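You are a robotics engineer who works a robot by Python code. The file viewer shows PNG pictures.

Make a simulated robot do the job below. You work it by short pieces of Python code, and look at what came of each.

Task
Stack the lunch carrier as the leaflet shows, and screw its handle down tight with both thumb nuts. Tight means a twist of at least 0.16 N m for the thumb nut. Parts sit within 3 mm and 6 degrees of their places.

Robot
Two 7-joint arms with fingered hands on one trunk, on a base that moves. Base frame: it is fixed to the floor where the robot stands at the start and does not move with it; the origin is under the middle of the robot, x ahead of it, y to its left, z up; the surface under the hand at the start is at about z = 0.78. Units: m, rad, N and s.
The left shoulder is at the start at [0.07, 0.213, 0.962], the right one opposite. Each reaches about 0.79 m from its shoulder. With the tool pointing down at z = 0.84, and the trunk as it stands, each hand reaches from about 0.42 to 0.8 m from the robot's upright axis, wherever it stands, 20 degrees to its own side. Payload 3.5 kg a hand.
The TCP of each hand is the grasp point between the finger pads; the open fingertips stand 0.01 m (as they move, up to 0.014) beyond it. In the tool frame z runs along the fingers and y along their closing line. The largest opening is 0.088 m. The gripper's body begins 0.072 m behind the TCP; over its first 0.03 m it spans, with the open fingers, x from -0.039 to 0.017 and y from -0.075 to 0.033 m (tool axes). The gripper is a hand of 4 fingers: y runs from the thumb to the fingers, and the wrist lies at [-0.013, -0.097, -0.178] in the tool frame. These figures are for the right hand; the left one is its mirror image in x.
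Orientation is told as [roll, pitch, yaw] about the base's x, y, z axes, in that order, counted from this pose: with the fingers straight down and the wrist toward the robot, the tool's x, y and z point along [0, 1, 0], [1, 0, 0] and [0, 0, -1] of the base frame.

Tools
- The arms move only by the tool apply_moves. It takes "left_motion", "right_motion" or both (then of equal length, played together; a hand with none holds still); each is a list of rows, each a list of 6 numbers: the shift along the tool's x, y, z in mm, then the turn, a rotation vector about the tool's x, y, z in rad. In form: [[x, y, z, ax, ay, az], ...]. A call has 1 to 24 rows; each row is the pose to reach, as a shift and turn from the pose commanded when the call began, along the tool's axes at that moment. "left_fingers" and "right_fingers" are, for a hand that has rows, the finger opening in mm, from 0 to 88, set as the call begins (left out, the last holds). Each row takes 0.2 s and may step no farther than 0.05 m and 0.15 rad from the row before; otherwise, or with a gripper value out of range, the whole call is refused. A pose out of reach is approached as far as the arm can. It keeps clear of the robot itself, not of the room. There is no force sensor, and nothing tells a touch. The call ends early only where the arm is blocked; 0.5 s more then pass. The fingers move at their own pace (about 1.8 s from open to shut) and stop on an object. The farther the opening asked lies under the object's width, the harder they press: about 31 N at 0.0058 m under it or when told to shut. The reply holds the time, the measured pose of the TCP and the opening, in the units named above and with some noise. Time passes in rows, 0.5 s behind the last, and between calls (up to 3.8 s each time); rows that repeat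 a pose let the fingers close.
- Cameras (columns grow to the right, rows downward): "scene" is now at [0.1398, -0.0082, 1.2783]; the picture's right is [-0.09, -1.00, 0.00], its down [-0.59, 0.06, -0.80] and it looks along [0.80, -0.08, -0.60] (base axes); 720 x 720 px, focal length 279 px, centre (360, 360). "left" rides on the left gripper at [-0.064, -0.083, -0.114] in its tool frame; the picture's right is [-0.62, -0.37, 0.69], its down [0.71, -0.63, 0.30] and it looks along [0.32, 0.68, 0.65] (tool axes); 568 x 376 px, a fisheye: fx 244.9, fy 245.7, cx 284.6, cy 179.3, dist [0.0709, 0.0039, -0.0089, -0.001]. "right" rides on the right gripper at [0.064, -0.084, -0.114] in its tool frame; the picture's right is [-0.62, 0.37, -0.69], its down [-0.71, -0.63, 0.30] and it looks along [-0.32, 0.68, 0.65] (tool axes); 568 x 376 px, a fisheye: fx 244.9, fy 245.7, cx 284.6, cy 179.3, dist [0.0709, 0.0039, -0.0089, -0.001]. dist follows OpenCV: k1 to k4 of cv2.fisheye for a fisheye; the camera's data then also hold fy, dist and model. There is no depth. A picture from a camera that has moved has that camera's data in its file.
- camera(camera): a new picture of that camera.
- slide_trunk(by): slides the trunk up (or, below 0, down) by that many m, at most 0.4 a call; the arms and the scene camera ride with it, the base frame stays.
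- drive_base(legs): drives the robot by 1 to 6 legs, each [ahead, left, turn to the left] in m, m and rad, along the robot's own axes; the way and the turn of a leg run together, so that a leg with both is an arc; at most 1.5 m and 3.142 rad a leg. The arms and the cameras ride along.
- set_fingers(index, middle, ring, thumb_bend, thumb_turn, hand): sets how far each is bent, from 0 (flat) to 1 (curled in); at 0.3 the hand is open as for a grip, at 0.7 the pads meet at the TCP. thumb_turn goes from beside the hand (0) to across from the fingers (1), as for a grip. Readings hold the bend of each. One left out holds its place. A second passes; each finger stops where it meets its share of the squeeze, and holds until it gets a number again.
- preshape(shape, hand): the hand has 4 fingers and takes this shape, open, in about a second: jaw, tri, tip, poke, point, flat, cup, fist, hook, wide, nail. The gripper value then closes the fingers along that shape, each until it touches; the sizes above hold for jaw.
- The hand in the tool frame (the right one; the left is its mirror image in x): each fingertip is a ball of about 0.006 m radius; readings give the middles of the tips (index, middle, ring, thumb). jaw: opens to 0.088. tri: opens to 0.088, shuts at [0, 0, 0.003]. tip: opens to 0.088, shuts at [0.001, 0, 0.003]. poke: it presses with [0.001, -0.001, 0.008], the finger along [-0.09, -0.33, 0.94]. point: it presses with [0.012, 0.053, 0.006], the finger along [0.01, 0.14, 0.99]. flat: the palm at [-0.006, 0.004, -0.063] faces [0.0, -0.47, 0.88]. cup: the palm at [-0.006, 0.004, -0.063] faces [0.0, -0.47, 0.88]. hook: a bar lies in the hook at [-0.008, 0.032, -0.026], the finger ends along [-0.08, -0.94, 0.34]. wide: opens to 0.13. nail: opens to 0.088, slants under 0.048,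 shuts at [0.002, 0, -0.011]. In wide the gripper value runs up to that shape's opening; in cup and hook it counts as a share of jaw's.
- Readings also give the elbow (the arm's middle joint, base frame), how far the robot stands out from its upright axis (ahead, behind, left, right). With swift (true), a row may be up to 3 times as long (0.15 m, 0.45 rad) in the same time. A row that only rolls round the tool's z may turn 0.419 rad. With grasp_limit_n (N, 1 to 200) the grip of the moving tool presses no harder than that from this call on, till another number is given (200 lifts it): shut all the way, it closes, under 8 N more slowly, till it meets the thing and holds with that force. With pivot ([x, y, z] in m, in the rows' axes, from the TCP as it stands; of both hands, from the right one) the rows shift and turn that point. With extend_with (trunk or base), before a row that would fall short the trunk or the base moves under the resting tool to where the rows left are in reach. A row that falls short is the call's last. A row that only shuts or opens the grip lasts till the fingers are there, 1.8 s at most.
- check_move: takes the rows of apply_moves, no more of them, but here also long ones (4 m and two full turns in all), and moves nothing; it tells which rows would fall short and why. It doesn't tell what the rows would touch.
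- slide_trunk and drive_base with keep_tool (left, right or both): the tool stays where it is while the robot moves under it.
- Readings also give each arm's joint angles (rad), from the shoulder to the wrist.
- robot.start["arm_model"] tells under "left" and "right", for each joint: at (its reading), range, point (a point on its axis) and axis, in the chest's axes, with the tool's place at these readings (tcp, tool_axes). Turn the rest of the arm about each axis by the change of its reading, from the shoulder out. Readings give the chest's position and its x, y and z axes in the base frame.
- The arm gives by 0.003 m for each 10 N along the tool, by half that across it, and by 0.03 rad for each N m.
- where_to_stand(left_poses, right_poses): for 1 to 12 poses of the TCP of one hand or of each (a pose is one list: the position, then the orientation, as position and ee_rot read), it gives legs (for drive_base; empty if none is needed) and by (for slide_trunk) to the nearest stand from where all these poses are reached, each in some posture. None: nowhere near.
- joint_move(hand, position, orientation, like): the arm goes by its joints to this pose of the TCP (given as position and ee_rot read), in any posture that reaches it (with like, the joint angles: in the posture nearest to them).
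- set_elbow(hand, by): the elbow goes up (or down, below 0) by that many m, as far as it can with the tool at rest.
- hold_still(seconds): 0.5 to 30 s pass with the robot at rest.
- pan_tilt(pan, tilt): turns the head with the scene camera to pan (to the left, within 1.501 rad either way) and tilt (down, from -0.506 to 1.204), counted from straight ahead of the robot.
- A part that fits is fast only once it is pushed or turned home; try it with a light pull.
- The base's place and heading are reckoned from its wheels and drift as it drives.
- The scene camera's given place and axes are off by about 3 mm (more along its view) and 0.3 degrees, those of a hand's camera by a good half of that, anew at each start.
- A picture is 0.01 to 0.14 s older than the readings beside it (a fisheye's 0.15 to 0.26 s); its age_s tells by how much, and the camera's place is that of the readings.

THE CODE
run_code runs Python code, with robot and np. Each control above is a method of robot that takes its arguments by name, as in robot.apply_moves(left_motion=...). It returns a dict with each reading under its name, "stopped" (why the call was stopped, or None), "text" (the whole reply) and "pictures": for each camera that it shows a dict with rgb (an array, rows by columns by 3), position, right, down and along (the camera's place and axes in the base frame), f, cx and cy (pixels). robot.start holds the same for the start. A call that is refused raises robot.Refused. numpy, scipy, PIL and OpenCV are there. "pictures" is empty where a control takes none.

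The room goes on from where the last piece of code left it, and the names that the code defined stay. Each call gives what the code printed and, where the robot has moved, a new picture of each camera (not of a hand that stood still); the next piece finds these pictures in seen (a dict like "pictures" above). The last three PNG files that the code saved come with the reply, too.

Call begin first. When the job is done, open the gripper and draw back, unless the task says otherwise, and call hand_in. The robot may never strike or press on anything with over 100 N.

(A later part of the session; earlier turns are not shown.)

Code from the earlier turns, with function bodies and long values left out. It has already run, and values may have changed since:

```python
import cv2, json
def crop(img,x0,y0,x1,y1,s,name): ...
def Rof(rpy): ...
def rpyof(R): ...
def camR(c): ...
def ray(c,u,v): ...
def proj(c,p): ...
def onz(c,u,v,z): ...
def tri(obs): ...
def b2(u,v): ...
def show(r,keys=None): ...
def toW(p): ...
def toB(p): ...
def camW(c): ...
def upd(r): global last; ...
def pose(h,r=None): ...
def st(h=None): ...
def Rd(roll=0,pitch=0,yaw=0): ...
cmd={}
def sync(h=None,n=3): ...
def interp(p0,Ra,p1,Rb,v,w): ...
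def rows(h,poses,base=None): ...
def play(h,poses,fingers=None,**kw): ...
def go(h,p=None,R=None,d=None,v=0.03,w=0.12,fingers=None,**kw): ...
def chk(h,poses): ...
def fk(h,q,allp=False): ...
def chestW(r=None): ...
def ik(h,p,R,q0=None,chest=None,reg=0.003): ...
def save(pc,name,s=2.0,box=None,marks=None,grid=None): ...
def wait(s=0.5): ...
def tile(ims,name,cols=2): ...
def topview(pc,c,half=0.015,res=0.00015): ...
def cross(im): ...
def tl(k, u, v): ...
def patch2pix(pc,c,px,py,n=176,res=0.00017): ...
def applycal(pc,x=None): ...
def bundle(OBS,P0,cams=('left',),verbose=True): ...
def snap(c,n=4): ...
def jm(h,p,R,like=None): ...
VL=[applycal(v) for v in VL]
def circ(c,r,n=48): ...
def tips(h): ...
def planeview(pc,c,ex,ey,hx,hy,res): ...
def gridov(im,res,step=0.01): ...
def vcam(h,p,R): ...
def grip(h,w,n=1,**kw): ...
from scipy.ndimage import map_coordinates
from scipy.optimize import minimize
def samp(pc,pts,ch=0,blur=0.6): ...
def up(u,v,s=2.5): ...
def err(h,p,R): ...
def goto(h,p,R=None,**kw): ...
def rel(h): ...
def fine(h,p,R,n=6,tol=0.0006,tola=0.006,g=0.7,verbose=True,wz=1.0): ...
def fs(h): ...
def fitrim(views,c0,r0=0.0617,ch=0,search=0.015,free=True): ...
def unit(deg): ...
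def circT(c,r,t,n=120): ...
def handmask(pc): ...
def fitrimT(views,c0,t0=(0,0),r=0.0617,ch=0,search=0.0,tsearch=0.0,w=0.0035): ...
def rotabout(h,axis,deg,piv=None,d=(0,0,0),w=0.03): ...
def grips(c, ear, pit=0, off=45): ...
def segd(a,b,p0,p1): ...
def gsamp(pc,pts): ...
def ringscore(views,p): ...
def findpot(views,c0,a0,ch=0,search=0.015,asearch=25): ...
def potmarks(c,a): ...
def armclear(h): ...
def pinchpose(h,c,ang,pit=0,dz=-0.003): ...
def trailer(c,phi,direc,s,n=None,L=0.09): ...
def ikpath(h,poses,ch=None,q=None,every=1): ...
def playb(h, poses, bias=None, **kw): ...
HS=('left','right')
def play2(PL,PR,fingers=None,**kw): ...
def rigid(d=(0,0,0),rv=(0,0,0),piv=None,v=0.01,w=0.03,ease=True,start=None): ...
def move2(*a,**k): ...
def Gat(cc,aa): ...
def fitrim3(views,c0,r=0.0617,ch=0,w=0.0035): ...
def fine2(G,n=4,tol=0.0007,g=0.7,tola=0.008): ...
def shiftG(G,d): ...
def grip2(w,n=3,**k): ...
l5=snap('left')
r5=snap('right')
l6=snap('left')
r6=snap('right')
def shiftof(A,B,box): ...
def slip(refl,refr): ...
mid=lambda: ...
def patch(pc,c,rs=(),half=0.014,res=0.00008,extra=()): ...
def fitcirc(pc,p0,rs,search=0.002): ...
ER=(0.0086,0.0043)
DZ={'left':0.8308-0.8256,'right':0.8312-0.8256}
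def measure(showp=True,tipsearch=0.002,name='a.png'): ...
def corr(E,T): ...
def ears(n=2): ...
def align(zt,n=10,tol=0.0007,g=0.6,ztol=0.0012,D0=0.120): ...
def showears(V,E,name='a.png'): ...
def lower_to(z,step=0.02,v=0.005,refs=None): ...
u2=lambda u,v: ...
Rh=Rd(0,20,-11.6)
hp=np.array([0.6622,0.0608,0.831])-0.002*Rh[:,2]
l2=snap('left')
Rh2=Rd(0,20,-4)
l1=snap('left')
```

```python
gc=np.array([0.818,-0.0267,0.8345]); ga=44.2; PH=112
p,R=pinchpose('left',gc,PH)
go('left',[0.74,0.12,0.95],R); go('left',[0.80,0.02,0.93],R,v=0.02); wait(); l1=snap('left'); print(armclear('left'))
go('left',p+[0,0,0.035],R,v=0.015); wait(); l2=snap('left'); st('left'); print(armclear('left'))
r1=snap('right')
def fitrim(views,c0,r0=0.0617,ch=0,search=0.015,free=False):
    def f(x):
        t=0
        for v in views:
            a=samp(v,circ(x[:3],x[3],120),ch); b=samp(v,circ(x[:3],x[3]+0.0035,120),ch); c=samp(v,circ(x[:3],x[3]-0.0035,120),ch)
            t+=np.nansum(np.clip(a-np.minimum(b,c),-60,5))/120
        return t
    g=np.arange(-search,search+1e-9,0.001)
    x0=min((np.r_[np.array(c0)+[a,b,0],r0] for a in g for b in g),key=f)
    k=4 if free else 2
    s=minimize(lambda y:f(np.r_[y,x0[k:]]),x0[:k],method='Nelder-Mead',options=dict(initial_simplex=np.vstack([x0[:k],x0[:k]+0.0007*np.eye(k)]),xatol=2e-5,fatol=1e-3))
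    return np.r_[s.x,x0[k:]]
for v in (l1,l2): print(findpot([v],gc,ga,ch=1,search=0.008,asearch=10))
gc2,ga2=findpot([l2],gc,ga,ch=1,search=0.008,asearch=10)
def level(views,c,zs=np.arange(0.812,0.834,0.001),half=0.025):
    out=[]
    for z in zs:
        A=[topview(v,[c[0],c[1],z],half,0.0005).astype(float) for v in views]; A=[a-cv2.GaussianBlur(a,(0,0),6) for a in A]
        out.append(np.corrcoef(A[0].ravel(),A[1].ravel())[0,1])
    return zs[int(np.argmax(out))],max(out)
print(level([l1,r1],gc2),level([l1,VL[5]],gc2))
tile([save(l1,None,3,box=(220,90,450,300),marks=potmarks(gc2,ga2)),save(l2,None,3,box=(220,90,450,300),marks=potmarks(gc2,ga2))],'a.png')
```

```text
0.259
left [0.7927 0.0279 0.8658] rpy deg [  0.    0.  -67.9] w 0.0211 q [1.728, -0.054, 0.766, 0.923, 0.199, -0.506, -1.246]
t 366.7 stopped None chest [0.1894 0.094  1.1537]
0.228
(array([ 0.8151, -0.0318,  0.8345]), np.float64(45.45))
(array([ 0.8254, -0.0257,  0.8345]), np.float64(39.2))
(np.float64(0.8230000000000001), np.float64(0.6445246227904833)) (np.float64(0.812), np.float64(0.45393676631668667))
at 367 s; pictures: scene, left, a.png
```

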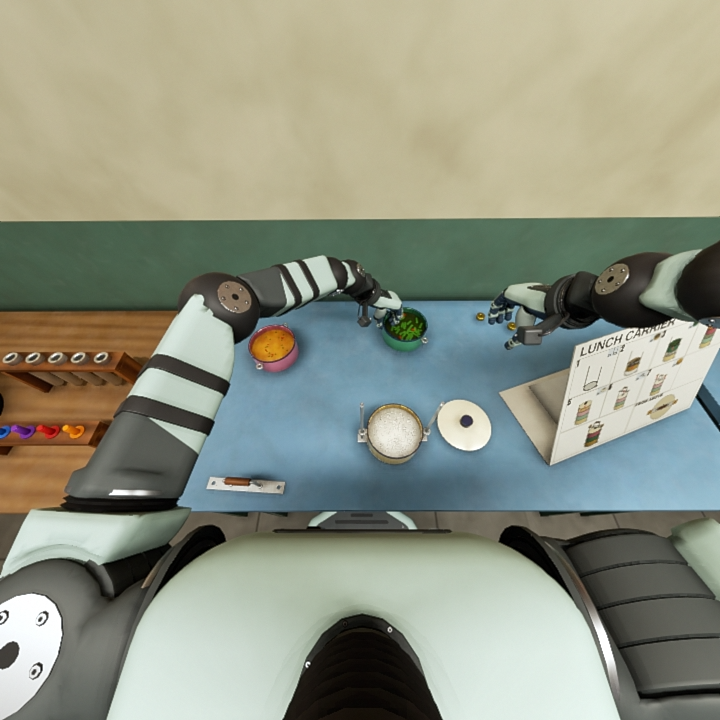

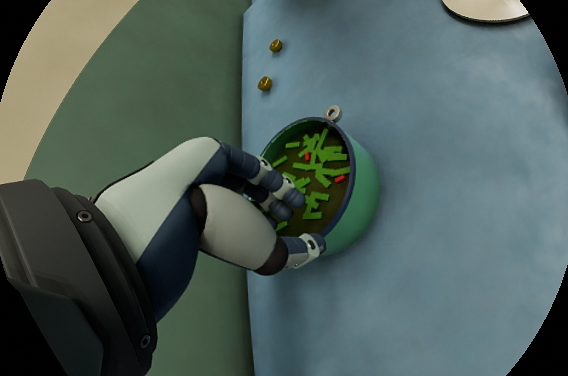

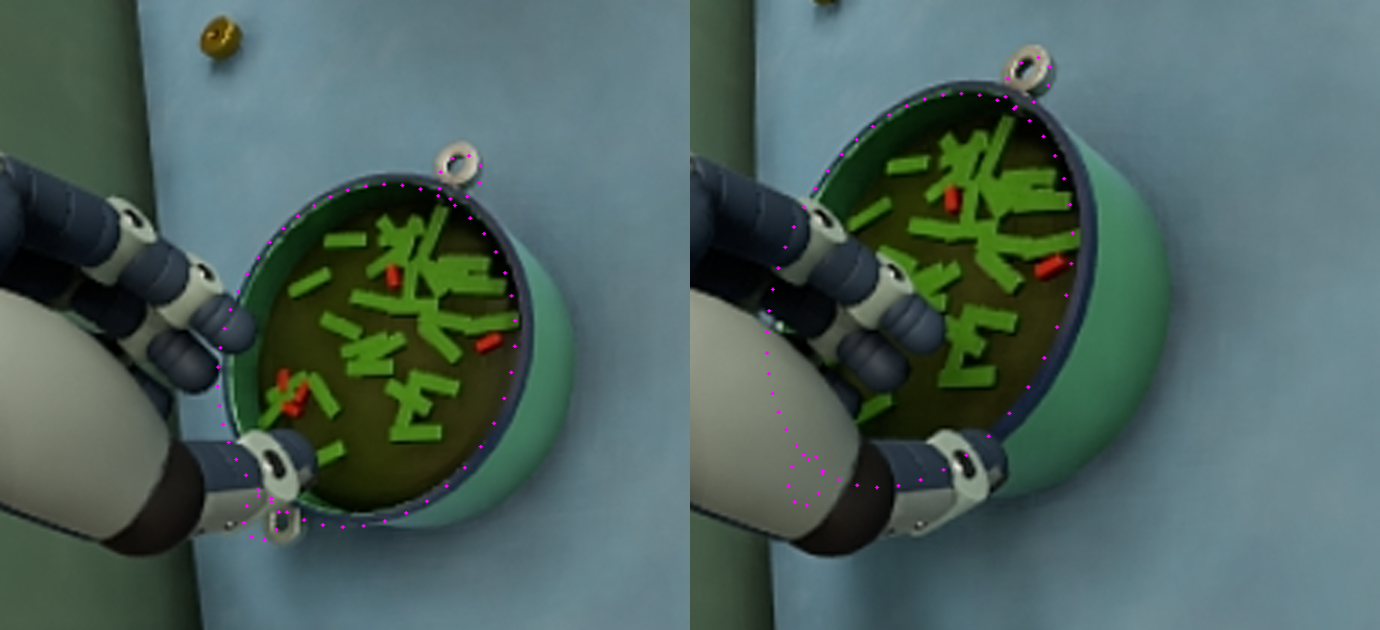

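```python
def samp(pc,pts,ch=0,blur=0.6):
    key=('f',ch,blur)
    if key not in pc:
        I=pc['rgb'].astype(np.float32)
        im=I[...,ch] if ch<3 else -100*I[...,2]/(np.maximum(I[...,0],I[...,1])+8)
        pc[key]=cv2.GaussianBlur(im,(0,0),blur)
    uv=proj(pc,pts); return map_coordinates(pc[key],[uv[:,1],uv[:,0]],order=1,cval=np.nan)
for v in (l1,l2,r1): print(findpot([v],gc,ga,ch=3,search=0.008,asearch=10))
gc2,ga2=findpot([l1,l2],gc,ga,ch=3,search=0.008,asearch=10); print(gc2,ga2,level([l1,l2],gc2))
tile([save(l1,None,3,box=(220,90,450,300),marks=potmarks(gc2,ga2)),save(l2,None,3,box=(220,90,450,300),marks=potmarks(gc2,ga2))],'a.png')
```

```text
(array([ 0.8206, -0.0265,  0.8345]), np.float64(44.2))
(array([ 0.8201, -0.0257,  0.8345]), np.float64(44.95))
(array([ 0.8173, -0.0278,  0.8345]), np.float64(43.45))
[ 0.8203 -0.0262  0.8345] 44.45 (np.float64(0.8230000000000001), np.float64(0.6585295209552059))
at 367 s; pictures: a.png
```

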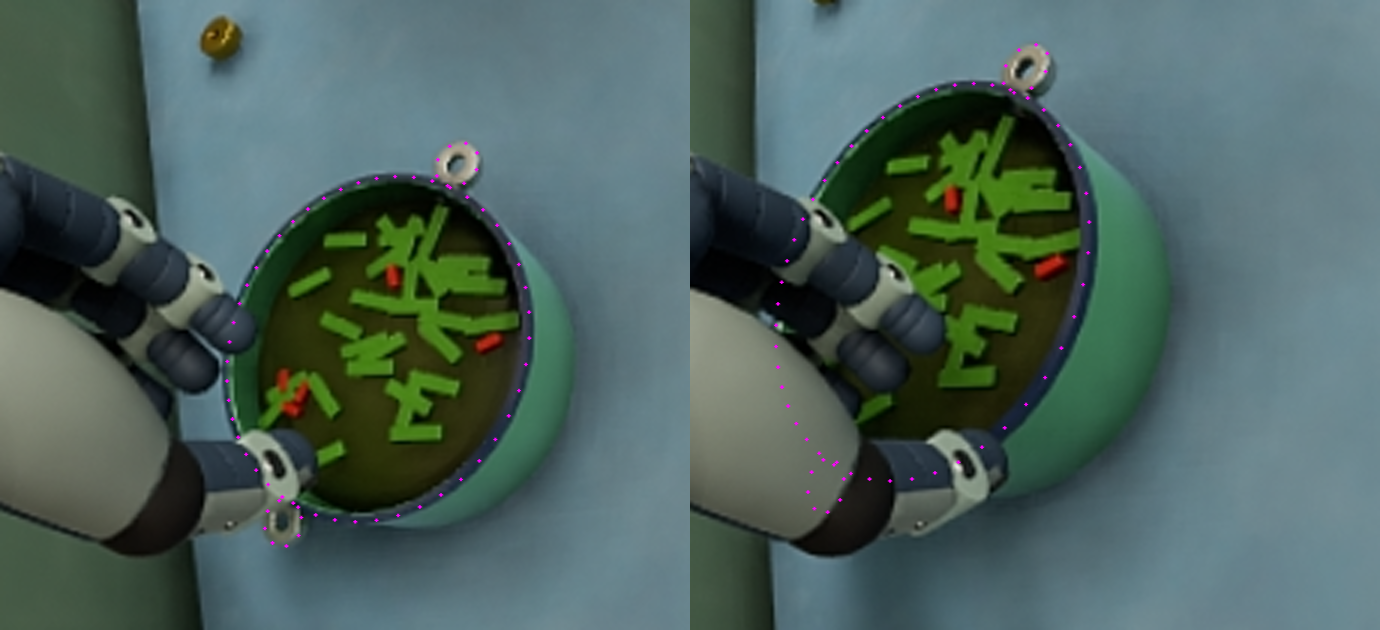

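```python
gc,ga=gc2,ga2; PH=104
p,R=pinchpose('left',gc,PH)
goto('left',p+[0,0,0.025],R,v=0.015); go('left',d=[0,0,-0.024],v=0.005); fine('left',p,R,n=2,tol=0.001)
grip('left',0,3); wait(); fs('left')
T=trailer(gc,PH,130,0.25,n=42,L=0.08); print(T[-1])
b=cmd['left'][0]-p; b[2]+=0.001
playb('left',[pinchpose('left',cc,ph) for cc,ph in T],b); wait(); fs('left'); st('left'); print(armclear('left'))
l4=snap('left'); c,a=findpot([l4],T[-1][0],ga+T[-1][1]-PH,ch=3); print(c,a)
save(l4,'a.png',2,marks=potmarks(c,a))
```

```text
fine left 3 err mm [-0.1   0.27 -0.4 ] deg [-0.15 -0.1   0.15] bias mm [-0.6  1.9 -1.2]
fine left 0 err mm [-0.06 -0.72 -0.2 ] deg [-0.1  -0.08  0.15] bias mm [-0.6  1.9 -0.2]
w 0.0001 [0.68, 0.71, 0.7, 0.7, 1.0] [[-5.4, 3.2, 4.4], [7.6, 3.2, 2.8], [22.8, 7.2, -1.3], [-1.1, -4.2, 2.4]] z [0.8025 0.0331 0.8315] (array([ 0.5, -1. ,  0.2]), array([ 0.1 ,  0.08, -0.26]))
(array([0.6832, 0.177 , 0.8345]), np.float64(128.96935979080712))
w 0.0001 [0.68, 0.71, 0.7, 0.7, 1.0] [[-6.6, 2.6, 3.8], [7.6, 3.2, 2.8], [22.7, 6.9, -0.9], [-1.0, -5.5, 1.9]] z [0.6418 0.2236 0.8312] (array([-0.1, -0.9, -1.1]), array([-0.11, -0.23,  0.04]))
left [0.6418 0.2236 0.8312] rpy deg [  0.11  -0.23 -50.99] w 0.0001 q [1.937, 0.716, 0.644, 2.021, 0.213, 0.183, -1.367]
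t 383.6 stopped None chest [0.1885 0.0944 1.1545]
0.211
[0.6821 0.1818 0.8345] 71.9193597908071
at 384 s; pictures: scene, left, a.png
```

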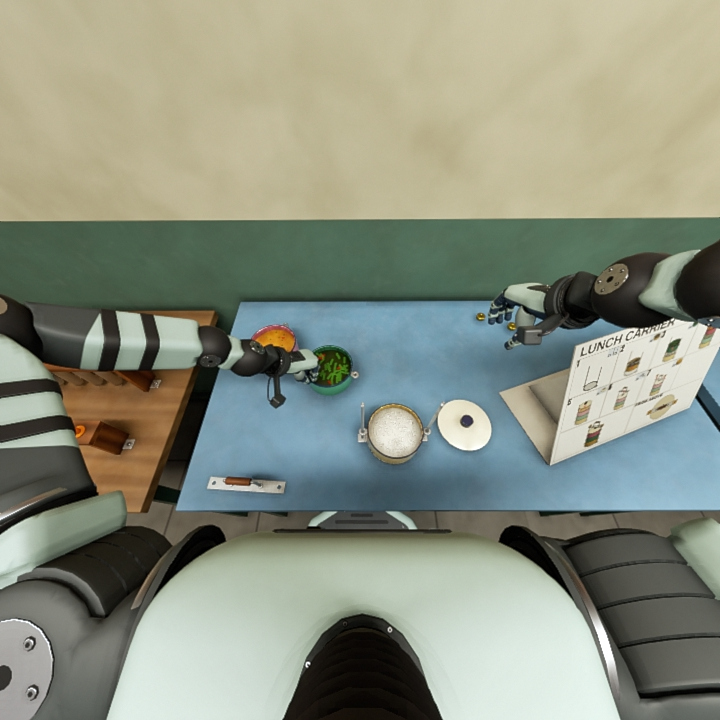

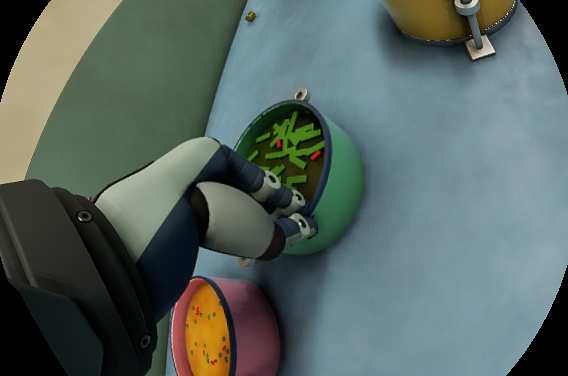

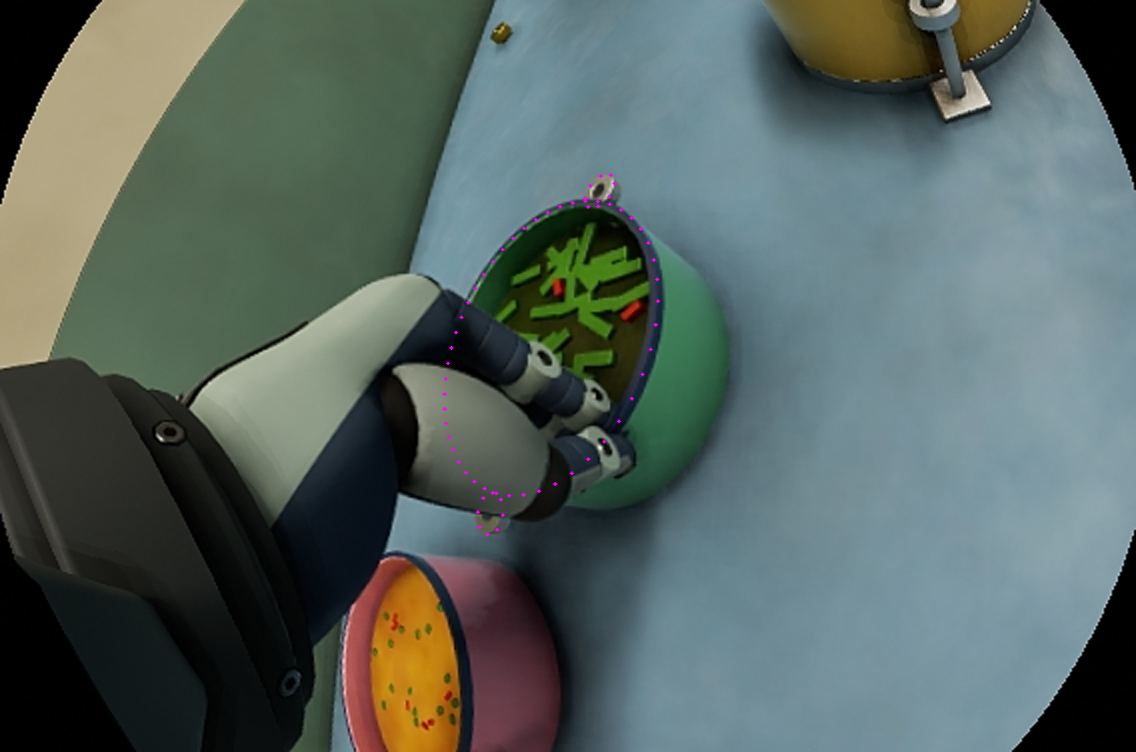

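```python
upd(robot.slide_trunk(by=0.05,keep_tool='left'))
r=upd(robot.drive_base(legs=[[-0.10,0,0]],keep_tool='left')); sync(n=1); st()
l4=snap('left'); c,a=findpot([l4],c,a,ch=3,search=0.008); print(c,a)
p=pose('left')[0]; ph=np.degrees(rpyof(pose('left')[1])[2])+180
c0=p-0.061*unit(ph)+0.003*pose('left')[1][:,0]; c0[2]=0.8345
T=trailer(c0,ph,153,0.175,n=30,L=0.08); print(T[-1],a+T[-1][1]-ph)
playb('left',[pinchpose('left',cc,ph_) for cc,ph_ in T],np.array([0,0,0.0005])); wait(); fs('left'); st('left')
l4=snap('left'); c,a=findpot([l4],T[-1][0],a+T[-1][1]-ph,ch=3); print(c,a)
```

```text
left [0.6402 0.2231 0.8318] rpy deg [  0.06  -0.06 -51.17] w 0.0001 q [1.723, 0.506, 0.679, 1.491, 0.115, -0.084, -1.37]
right [ 0.5006 -0.1411  1.1214] rpy deg [0.34 0.   9.85] w 0.0371 q [2.744, 1.051, 0.906, 2.358, 1.155, -0.082, -0.471]
t 388.0 stopped None chest [0.0872 0.092  1.2013]
[0.6804 0.1815 0.8345] 72.4193597908071
(array([0.5397, 0.2744, 0.8345]), np.float64(150.46514913732906)) 94.0496400333187
w 0.0001 [0.68, 0.71, 0.7, 0.7, 1.0] [[-6.1, 3.4, 3.5], [7.6, 2.3, 3.5], [22.8, 5.2, -0.2], [-1.0, -5.5, 1.9]] z [0.4852 0.3007 0.8324] (array([ 0.1, -1.1,  0.4]), array([-0.05,  0.03, -0.2 ]))
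left [0.4852 0.3007 0.8324] rpy deg [ -0.06   0.   -29.74] w 0.0001 q [1.868, 0.984, 0.476, 2.197, 0.087, 0.524, -1.384]
t 395.2 stopped None chest [0.0863 0.0937 1.2002]
[0.5391 0.2798 0.8345] 95.0496400333187
at 395 s; pictures: scene, right, left
```

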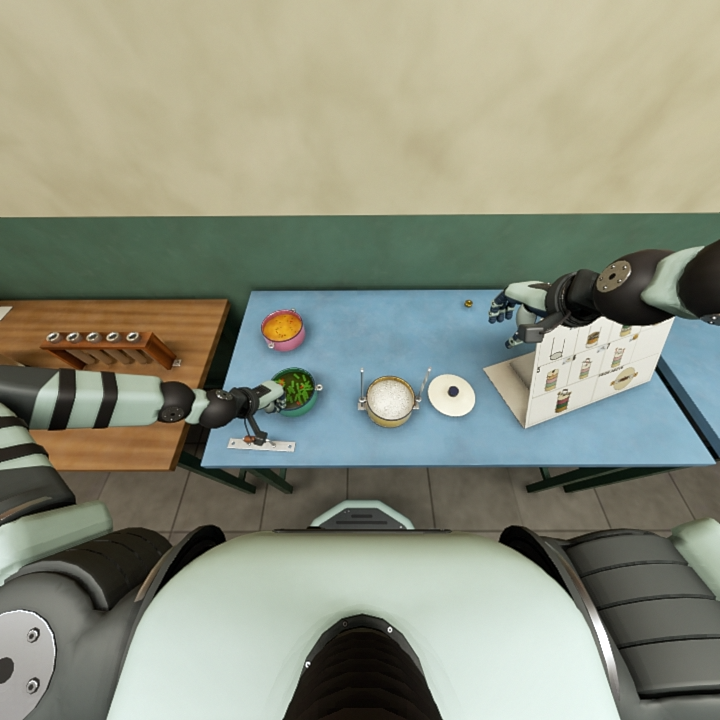

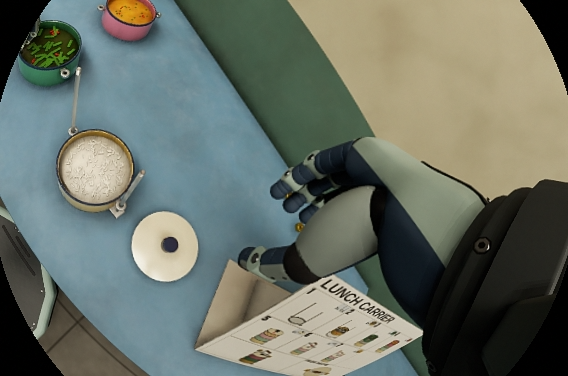

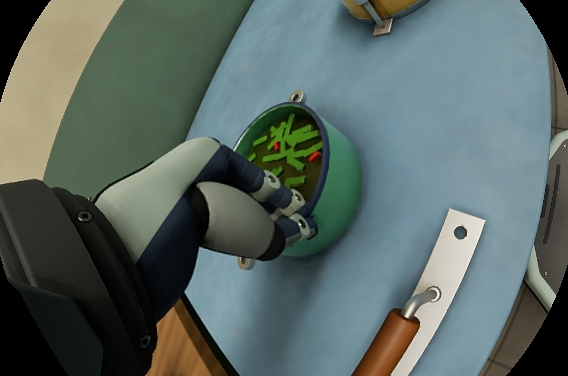

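```python
grip('left',22,3); wait(); go('left',d=[0,0,0.045],v=0.01)
go('left',[0.56,0.32,0.90],Rd(0,0,-125)); wait()
go('right',[0.47,0.0,1.10],Rd(0,0,40),fingers=22); go('right',[0.44,0.16,1.03],Rd(0,0,45)); wait(); st(); print(armclear('right'))
l4=snap('left'); r4=snap('right')
cl,al=findpot([l4],c,a,ch=3); cr,ar=findpot([r4],c,a,ch=3); print(cl,al,cr,ar)
c=(cl+cr)/2; a=(al+ar)/2; c[2]=0.8337; G=Gat(c,a)
go('left',G['left'][0]+[0,0,0.05],G['left'][1],v=0.02)
go('right',[0.49,0.22,1.0],G['right'][1],v=0.02)
go('right',G['right'][0]+[0,0,0.05],G['right'][1],v=0.02); print(armclear('right')); wait(); st()
l4=snap('left'); r4=snap('right')
cl,al=findpot([l4],c,a,ch=3,search=0.005); cr,ar=findpot([r4],c,a,ch=3,search=0.005); print(cl,al,cr,ar)
tile([save(l4,None,4.3,box=(250,110,410,280),marks=potmarks(cl,al)),save(r4,None,4.3,box=(165,105,325,285),marks=potmarks(cr,ar))],'a.png')
```

```text
left [0.558  0.3205 0.8982] rpy deg [   0.06   -0.17 -124.68] w 0.0249 q [1.97, 0.475, 0.356, 1.377, 0.138, -1.091, -2.456]
right [0.4404 0.1611 1.0285] rpy deg [-0.11  0.06 44.86] w 0.0221 q [2.318, 0.126, 1.171, 2.264, 0.74, 0.239, -0.216]
t 407.4 stopped None chest [0.0881 0.0958 1.2011]
0.215
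[0.5395 0.2808 0.8345] 95.2996400333187 [0.5364 0.2774 0.8345] 94.7996400333187
0.109
left [0.5773 0.3269 0.8797] rpy deg [   0.23    0.06 -132.98] w 0.0249 q [1.866, 0.375, 0.314, 1.189, 0.08, -1.213, -2.548]
right [0.4941 0.2373 0.8798] rpy deg [-0.17  0.11 47.1 ] w 0.0221 q [1.88, -0.199, 0.911, 1.751, 0.515, 0.396, -0.511]
t 412.4 stopped None chest [0.0885 0.0959 1.2016]
[0.5391 0.2793 0.8345] 94.7996400333187 [0.5363 0.2768 0.8345] 95.2996400333187
at 412 s; pictures: scene, right, left, a.png
```

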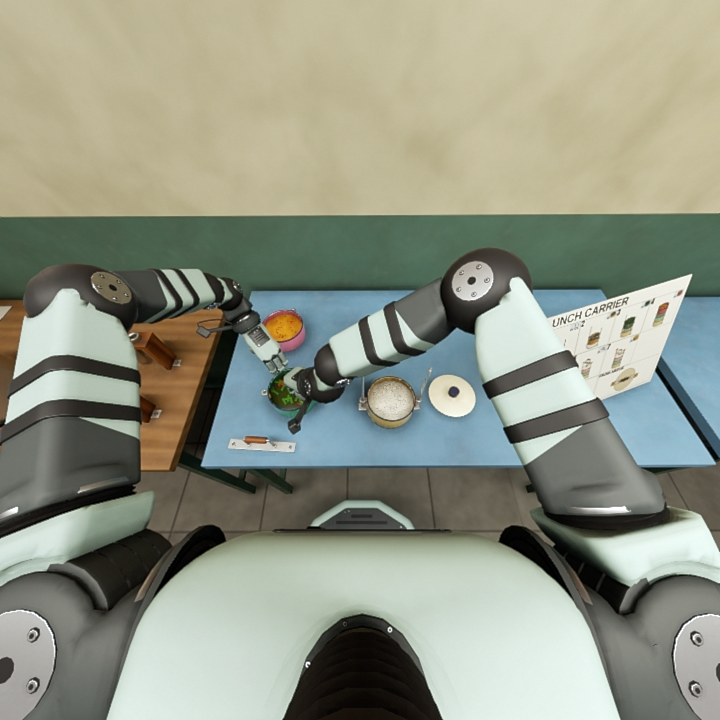

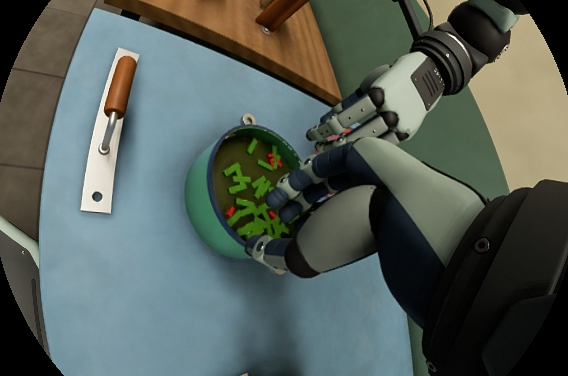

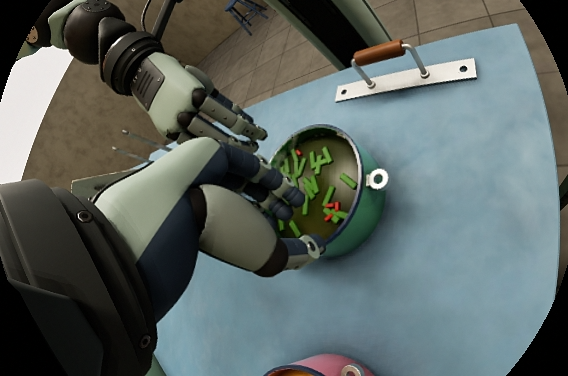

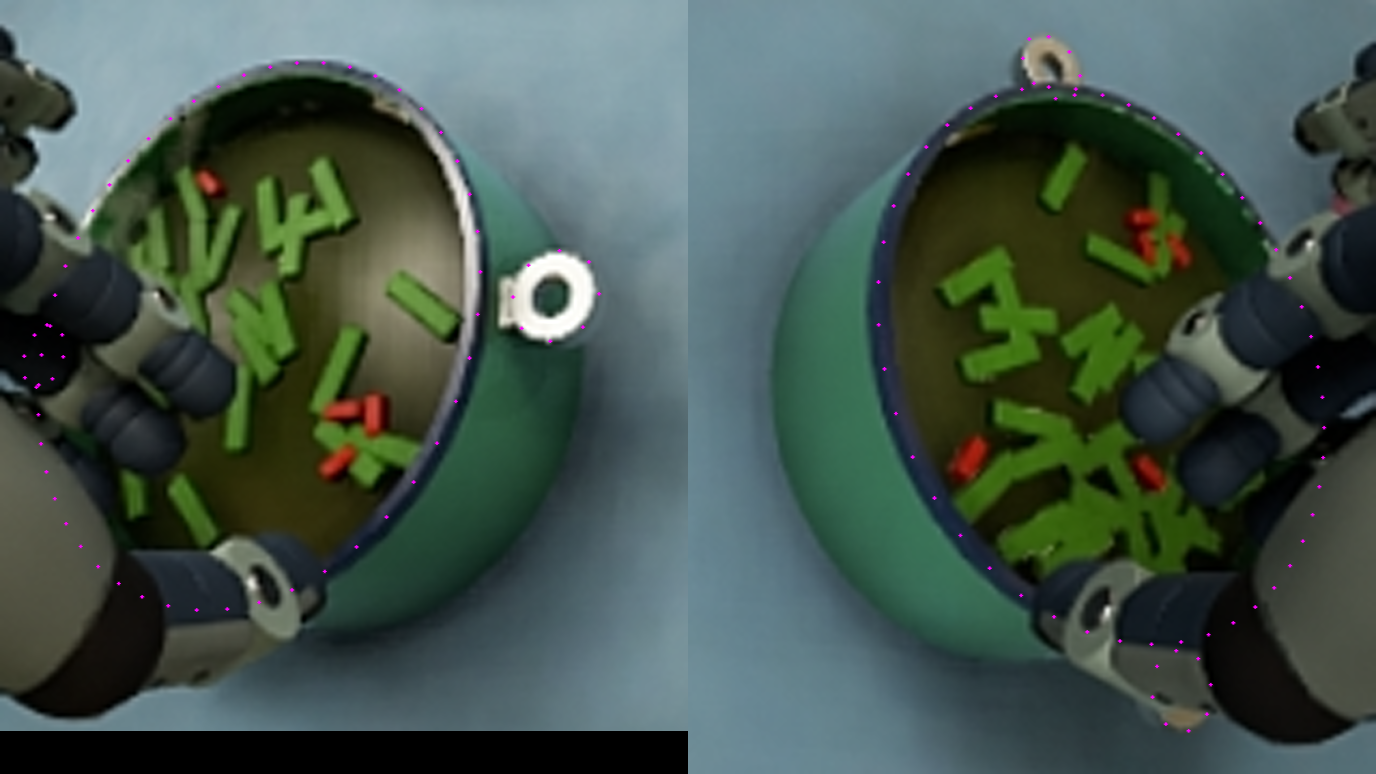

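```python
OFF=49; c=np.array([0.5382,0.2785,0.8337]); a=95.0; G=Gat(c,a)
play2(*[[(G[h][0]+[0,0,z],G[h][1]) for z in (0.04,0.03,0.022)] for h in HS]); fine2(shiftG(G,[0,0,0.022]),n=3)
move2(d=[0,0,-0.0215],v=0.005); fine2(G,n=3); print(armclear('right'))
def pickup():
    global l5,r5,l6,r6
    grip2(0); wait(); fs('left'); fs('right')
    l5=snap('left'); r5=snap('right')
    for h in HS: DZ[h]=pose(h)[0][2]-0.8256
    move2(d=[0,0,0.023],v=0.004); wait(1); fs('left'); fs('right')
    l6=snap('left'); r6=snap('right'); slip(l5,r5)
    tile([save(l5,None,3.5,box=(220,90,410,280)),save(r5,None,3.5,box=(155,80,345,280)),save(l6,None,3.5,box=(220,90,410,280)),save(r6,None,3.5,box=(155,80,345,280))],'a.png')
pickup()
```

```text
fine2 2 [('left', array([1. , 0.7, 1.3]), array([ 0. ,  0.1, -0.1])), ('right', array([ 0. , -0.2,  0. ]), array([-0.2, -0. , -0.1]))]
fine2 2 [('left', array([ 0.1, -0.5, -0.9]), array([ 0.2,  0.1, -0.1])), ('right', array([-0.4, -1.1, -1. ]), array([-0.2,  0.2, -0.1]))]
0.1
w 0.0002 [0.7, 0.71, 0.69, 0.69, 1.0] [[-4.6, 3.9, 3.2], [7.9, 3.4, 2.7], [23.4, 6.8, -0.6], [0.1, -5.4, 0.3]] z [0.578  0.3242 0.8309] (array([-0.6, -1.8,  2.6]), array([-0.25,  0.16, -0.24]))
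w 0.0002 [0.71, 0.7, 0.69, 0.73, 1.0] [[4.7, 4.3, 2.5], [-9.6, 4.6, 3.7], [-22.9, 7.9, 0.8], [0.3, -4.0, 2.1]] z [0.4946 0.2383 0.8312] (array([1.2, 3.7, 1.7]), array([ 0.06, -0.22,  0.53]))
w 0.0002 [0.7, 0.71, 0.69, 0.69, 1.0] [[-5.3, 3.5, 3.7], [9.3, 3.0, 2.6], [22.6, 8.0, 0.4], [0.1, -5.4, 0.3]] z [0.5774 0.3249 0.8511] (array([-1.1, -1.1, -0.2]), array([-0.25,  0.16, -0.24]))
w 0.0002 [0.71, 0.7, 0.68, 0.73, 1.0] [[4.7, 4.3, 2.5], [-9.6, 4.6, 3.7], [-23.5, 9.0, 0.1], [0.3, -4.0, 2.1]] z [0.495  0.2362 0.8503] (array([ 1.5,  1.5, -2.2]), array([-0.1 , -0.22,  0.41]))
slip L ([-0.75, -0.25], 0.98) R ([-1.0, -0.25], 0.99) dist 0.1211 dz 0.0008 clear 0.293 0.101 t 425.5
at 426 s; pictures: scene, right, left, a.png
```

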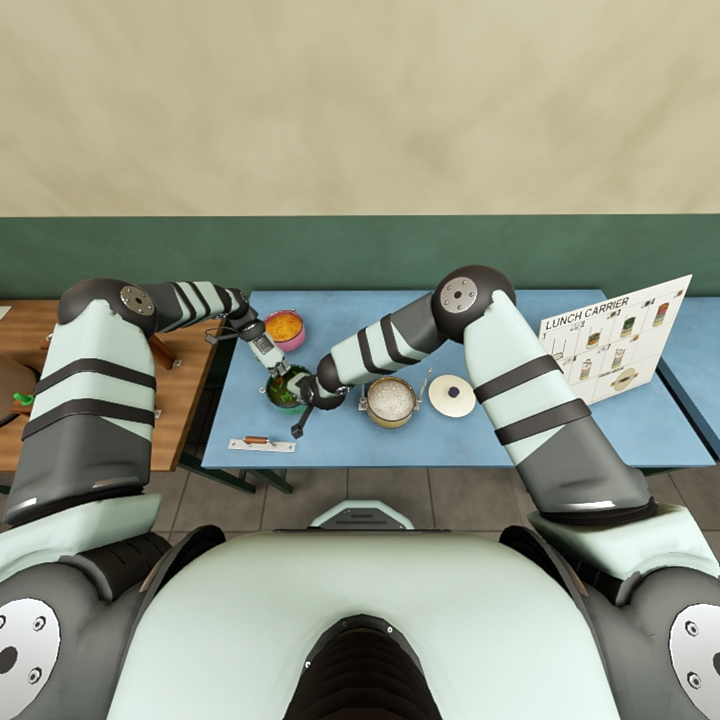

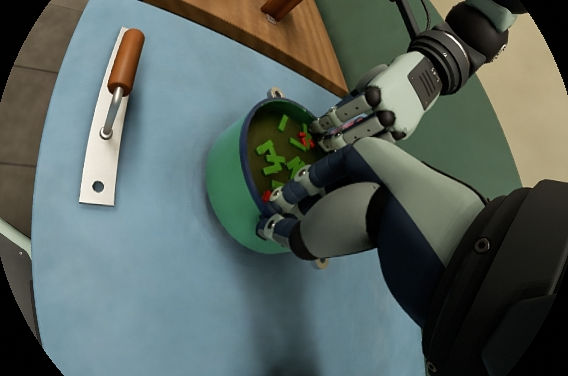

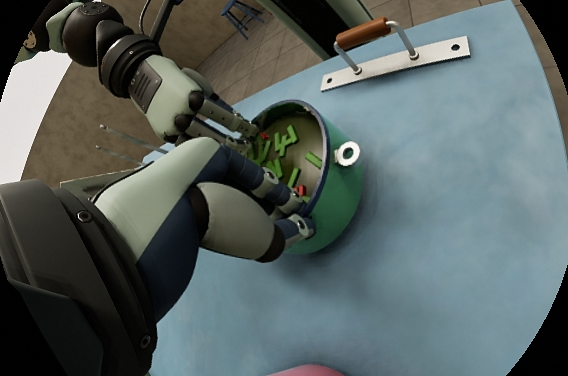

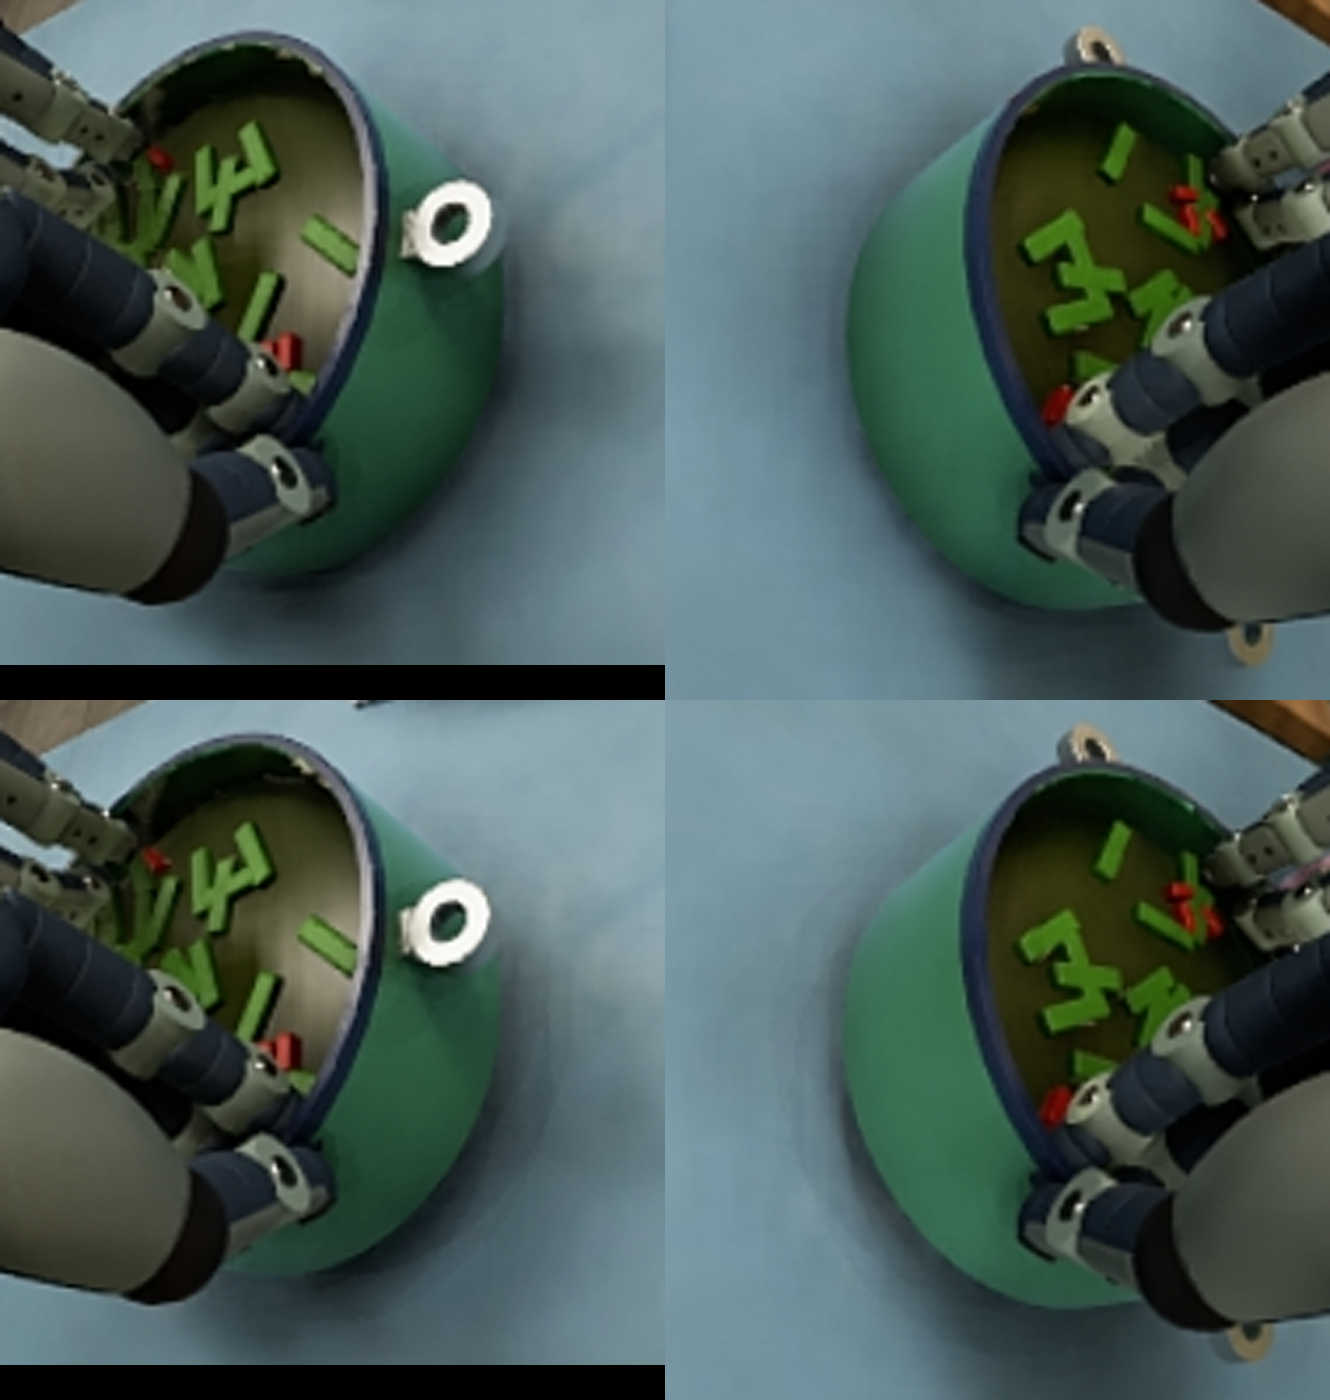

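```python
def carry(a):
    move2(d=[0,0,0.10],v=0.01); slip(l6,r6)
    move2(d=[0,0,1.050-mid()[2]],v=0.01); slip(l6,r6)
    d=np.array([0.5095,0.0235,0])-mid(); d[2]=0; th=89.6-a
    P=rigid(d=d,rv=[0,0,th])
    t=robot.check_move(**{h+'_motion':rows(h,[PP[len(PP)//2],PP[-1],(PP[-1][0]-[0,0,0.08],PP[-1][1])]) for h,PP in zip(HS,P)})['text']; print(t[:150])
    if not t.startswith('every row'): return
    move2(d=d/2,rv=[0,0,th/2],v=0.01); slip(l6,r6)
    move2(d=d/2,rv=[0,0,th/2],v=0.01); wait(); slip(l6,r6); st()
carry(a)
EPX={'left':(347,154),'right':(321,261)}
V,E,T=measure(tipsearch=0.004); print(corr(E,T))
```

```text
slip L ([-0.75, -0.25], 0.96) R ([-0.5, -0.25], 0.98) dist 0.1209 dz -0.0001 clear 0.312 0.147 t 428.5
slip L ([-0.25, 0.0], 0.92) R ([0.0, -0.75], 0.97) dist 0.1215 dz 0.0002 clear 0.359 0.23 t 431.5
every row is in reach
left fingertips at the last pose, as now bent (base frame): [[0.758, 0.033, 0.967], [0.762, 0.021, 0.968], [0.762, 0.005, 0.971]
slip L ([0.5, 0.5], 0.96) R ([0.0, -0.25], 0.97) dist 0.1201 dz -0.0007 clear 0.269 0.221 t 435.3
slip L ([0.0, -0.25], 0.95) R ([0.0, -0.75], 0.96) dist 0.1218 dz -0.0003 clear 0.229 0.224 t 439.6
left [0.5548 0.0616 1.0506] rpy deg [   0.23    0.   -139.46] w 0.0002 q [2.114, 0.01, 0.74, 1.227, 0.066, -1.279, -1.986]
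right [ 0.4634 -0.0191  1.0509] rpy deg [-0.17  0.   40.85] w 0.0002 q [2.463, 0.831, 0.937, 2.487, 0.756, 0.101, -0.668]
t 439.6 stopped None chest [0.0886 0.0927 1.2017]
left ear [0.5098 0.0913 1.0453] px [347.6 152.6] tip [0.509  0.0932 0.9795] t-e mm [ -0.9   1.9 -65.8]
right ear [ 0.5037 -0.0577  1.0453] px [317.2 263.7] tip [ 0.5058 -0.0502  0.9795] t-e mm [  2.    7.5 -65.8]
(array([0.0006, 0.0047, 0.    ]), np.float64(1.14214993677977))
at 440 s; pictures: scene, right, left, a.png
```

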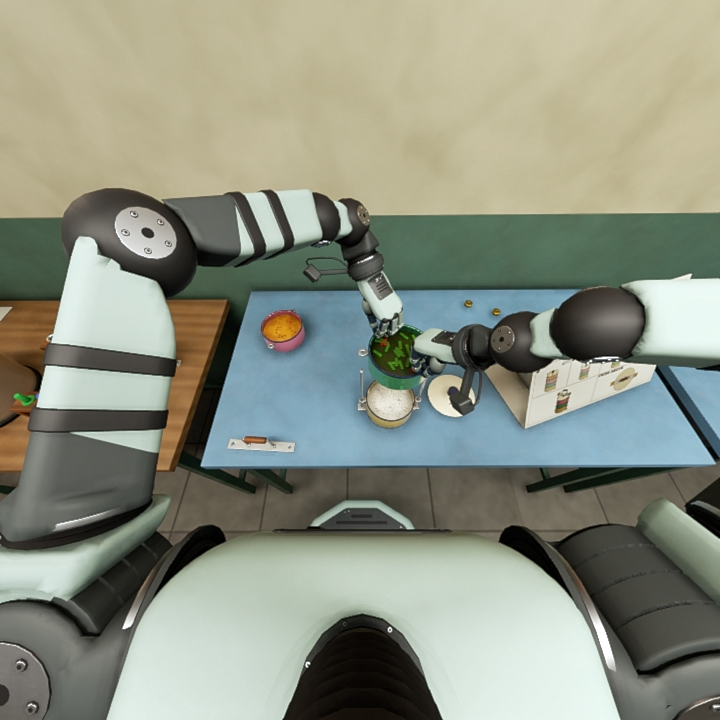

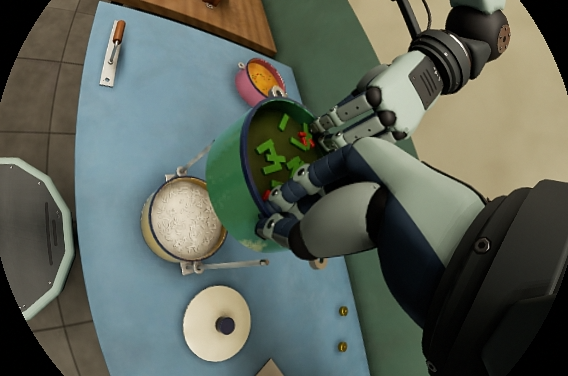

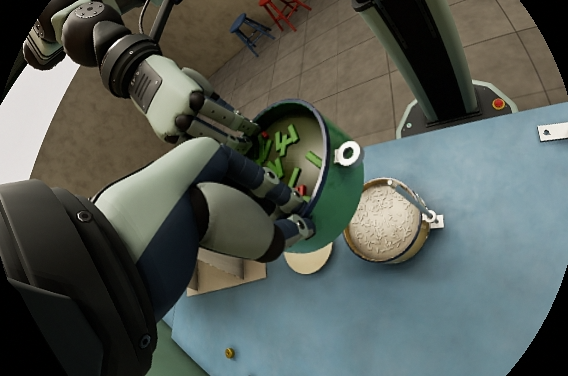

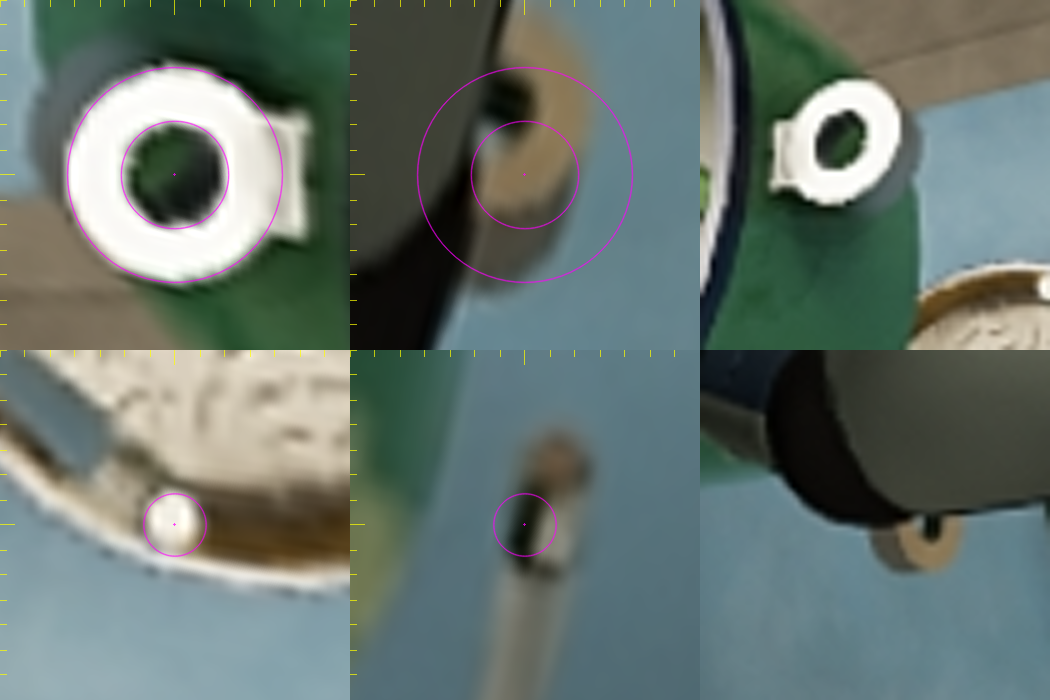

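```python
def fitear_r(pc,p0,search=0.003):
    I=cv2.GaussianBlur(pc['rgb'].astype(np.float32),(0,0),0.5); Fm=I[...,0]-0.5*I[...,2]
    def m(p,rs):
        uv=proj(pc,np.vstack([circ(p,r,60) for r in rs])); w=np.clip(uv[:,1]-(259.0-(uv[:,0]-321)*0.13),0,1)
        return (map_coordinates(Fm,[uv[:,1],uv[:,0]],order=1)*w).sum()/max(w.sum(),1e-6)
    def f(x):
        p=np.r_[x,p0[2]]; return -(m(p,[0.0052,0.0064,0.0077])-0.6*m(p,[0.0095])-0.4*m(p,[0.0033]))
    g=np.arange(-search,search+1e-9,0.0005)
    x0=min((np.array(p0[:2])+[a,b] for a in g for b in g),key=f)
    s=minimize(f,x0,method='Nelder-Mead',options=dict(initial_simplex=np.vstack([x0,x0+0.0003*np.eye(2)]),xatol=1e-5,fatol=1e-3))
    return np.r_[s.x,p0[2]]
def ears(n=2):
    V={h:snap(h,n) for h in HS}; E={}
    for h in HS:
        p0=onz(V[h],*EPX[h],pose(h)[0][2]-DZ[h])
        E[h]=fitcirc(V[h],p0,ER,0.002) if h=='left' else fitear_r(V[h],p0)
        EPX[h]=tuple(proj(V[h],E[h]))
    return V,E
EPX['right']=(321,259.5)
TIP={'left':np.array([0.509,0.0932,0.9795]),'right':np.array([0.511,-0.0529,0.9795])}
V,E=ears(6); print(E,EPX,corr(E,TIP))
def showall(V,E,name='a.png'): tile([patch(V[h],E[h],ER) for h in HS]+[patch(V[h],TIP[h],[0.0025]) for h in HS],name,4)
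showall(V,E)
```

```text
{'left': array([0.5098, 0.0913, 1.0453]), 'right': array([ 0.5094, -0.0541,  1.0453])} {'left': (np.float64(347.5785225823506), np.float64(152.60744418555353)), 'right': (np.float64(320.3249265471636), np.float64(257.37813384927495))} (array([0.0004, 0.0016, 0.    ]), np.float64(0.9587306211629213))
at 440 s; pictures: a.png
```

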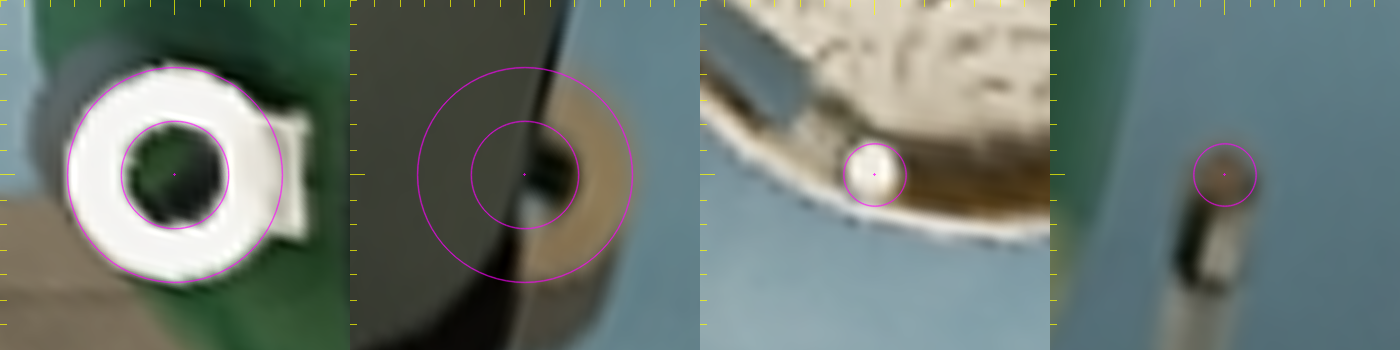

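```python
d,th=corr(E,TIP); move2(d=d+[0,0,-0.004],rv=[0,0,th],v=0.003); move2(d=[0,0,-0.036],v=0.008); wait()
V,E=ears(6); print(E,corr(E,TIP)); showall(V,E); showears(V,E,'b.png')
```

```text
{'left': array([0.5133, 0.0951, 1.0059]), 'right': array([ 0.5098, -0.0516,  1.0063])} (array([-0.0016, -0.0016,  0.    ]), np.float64(2.1547627175590542))
at 443 s; pictures: scene, right, left, a.png, b.png
```

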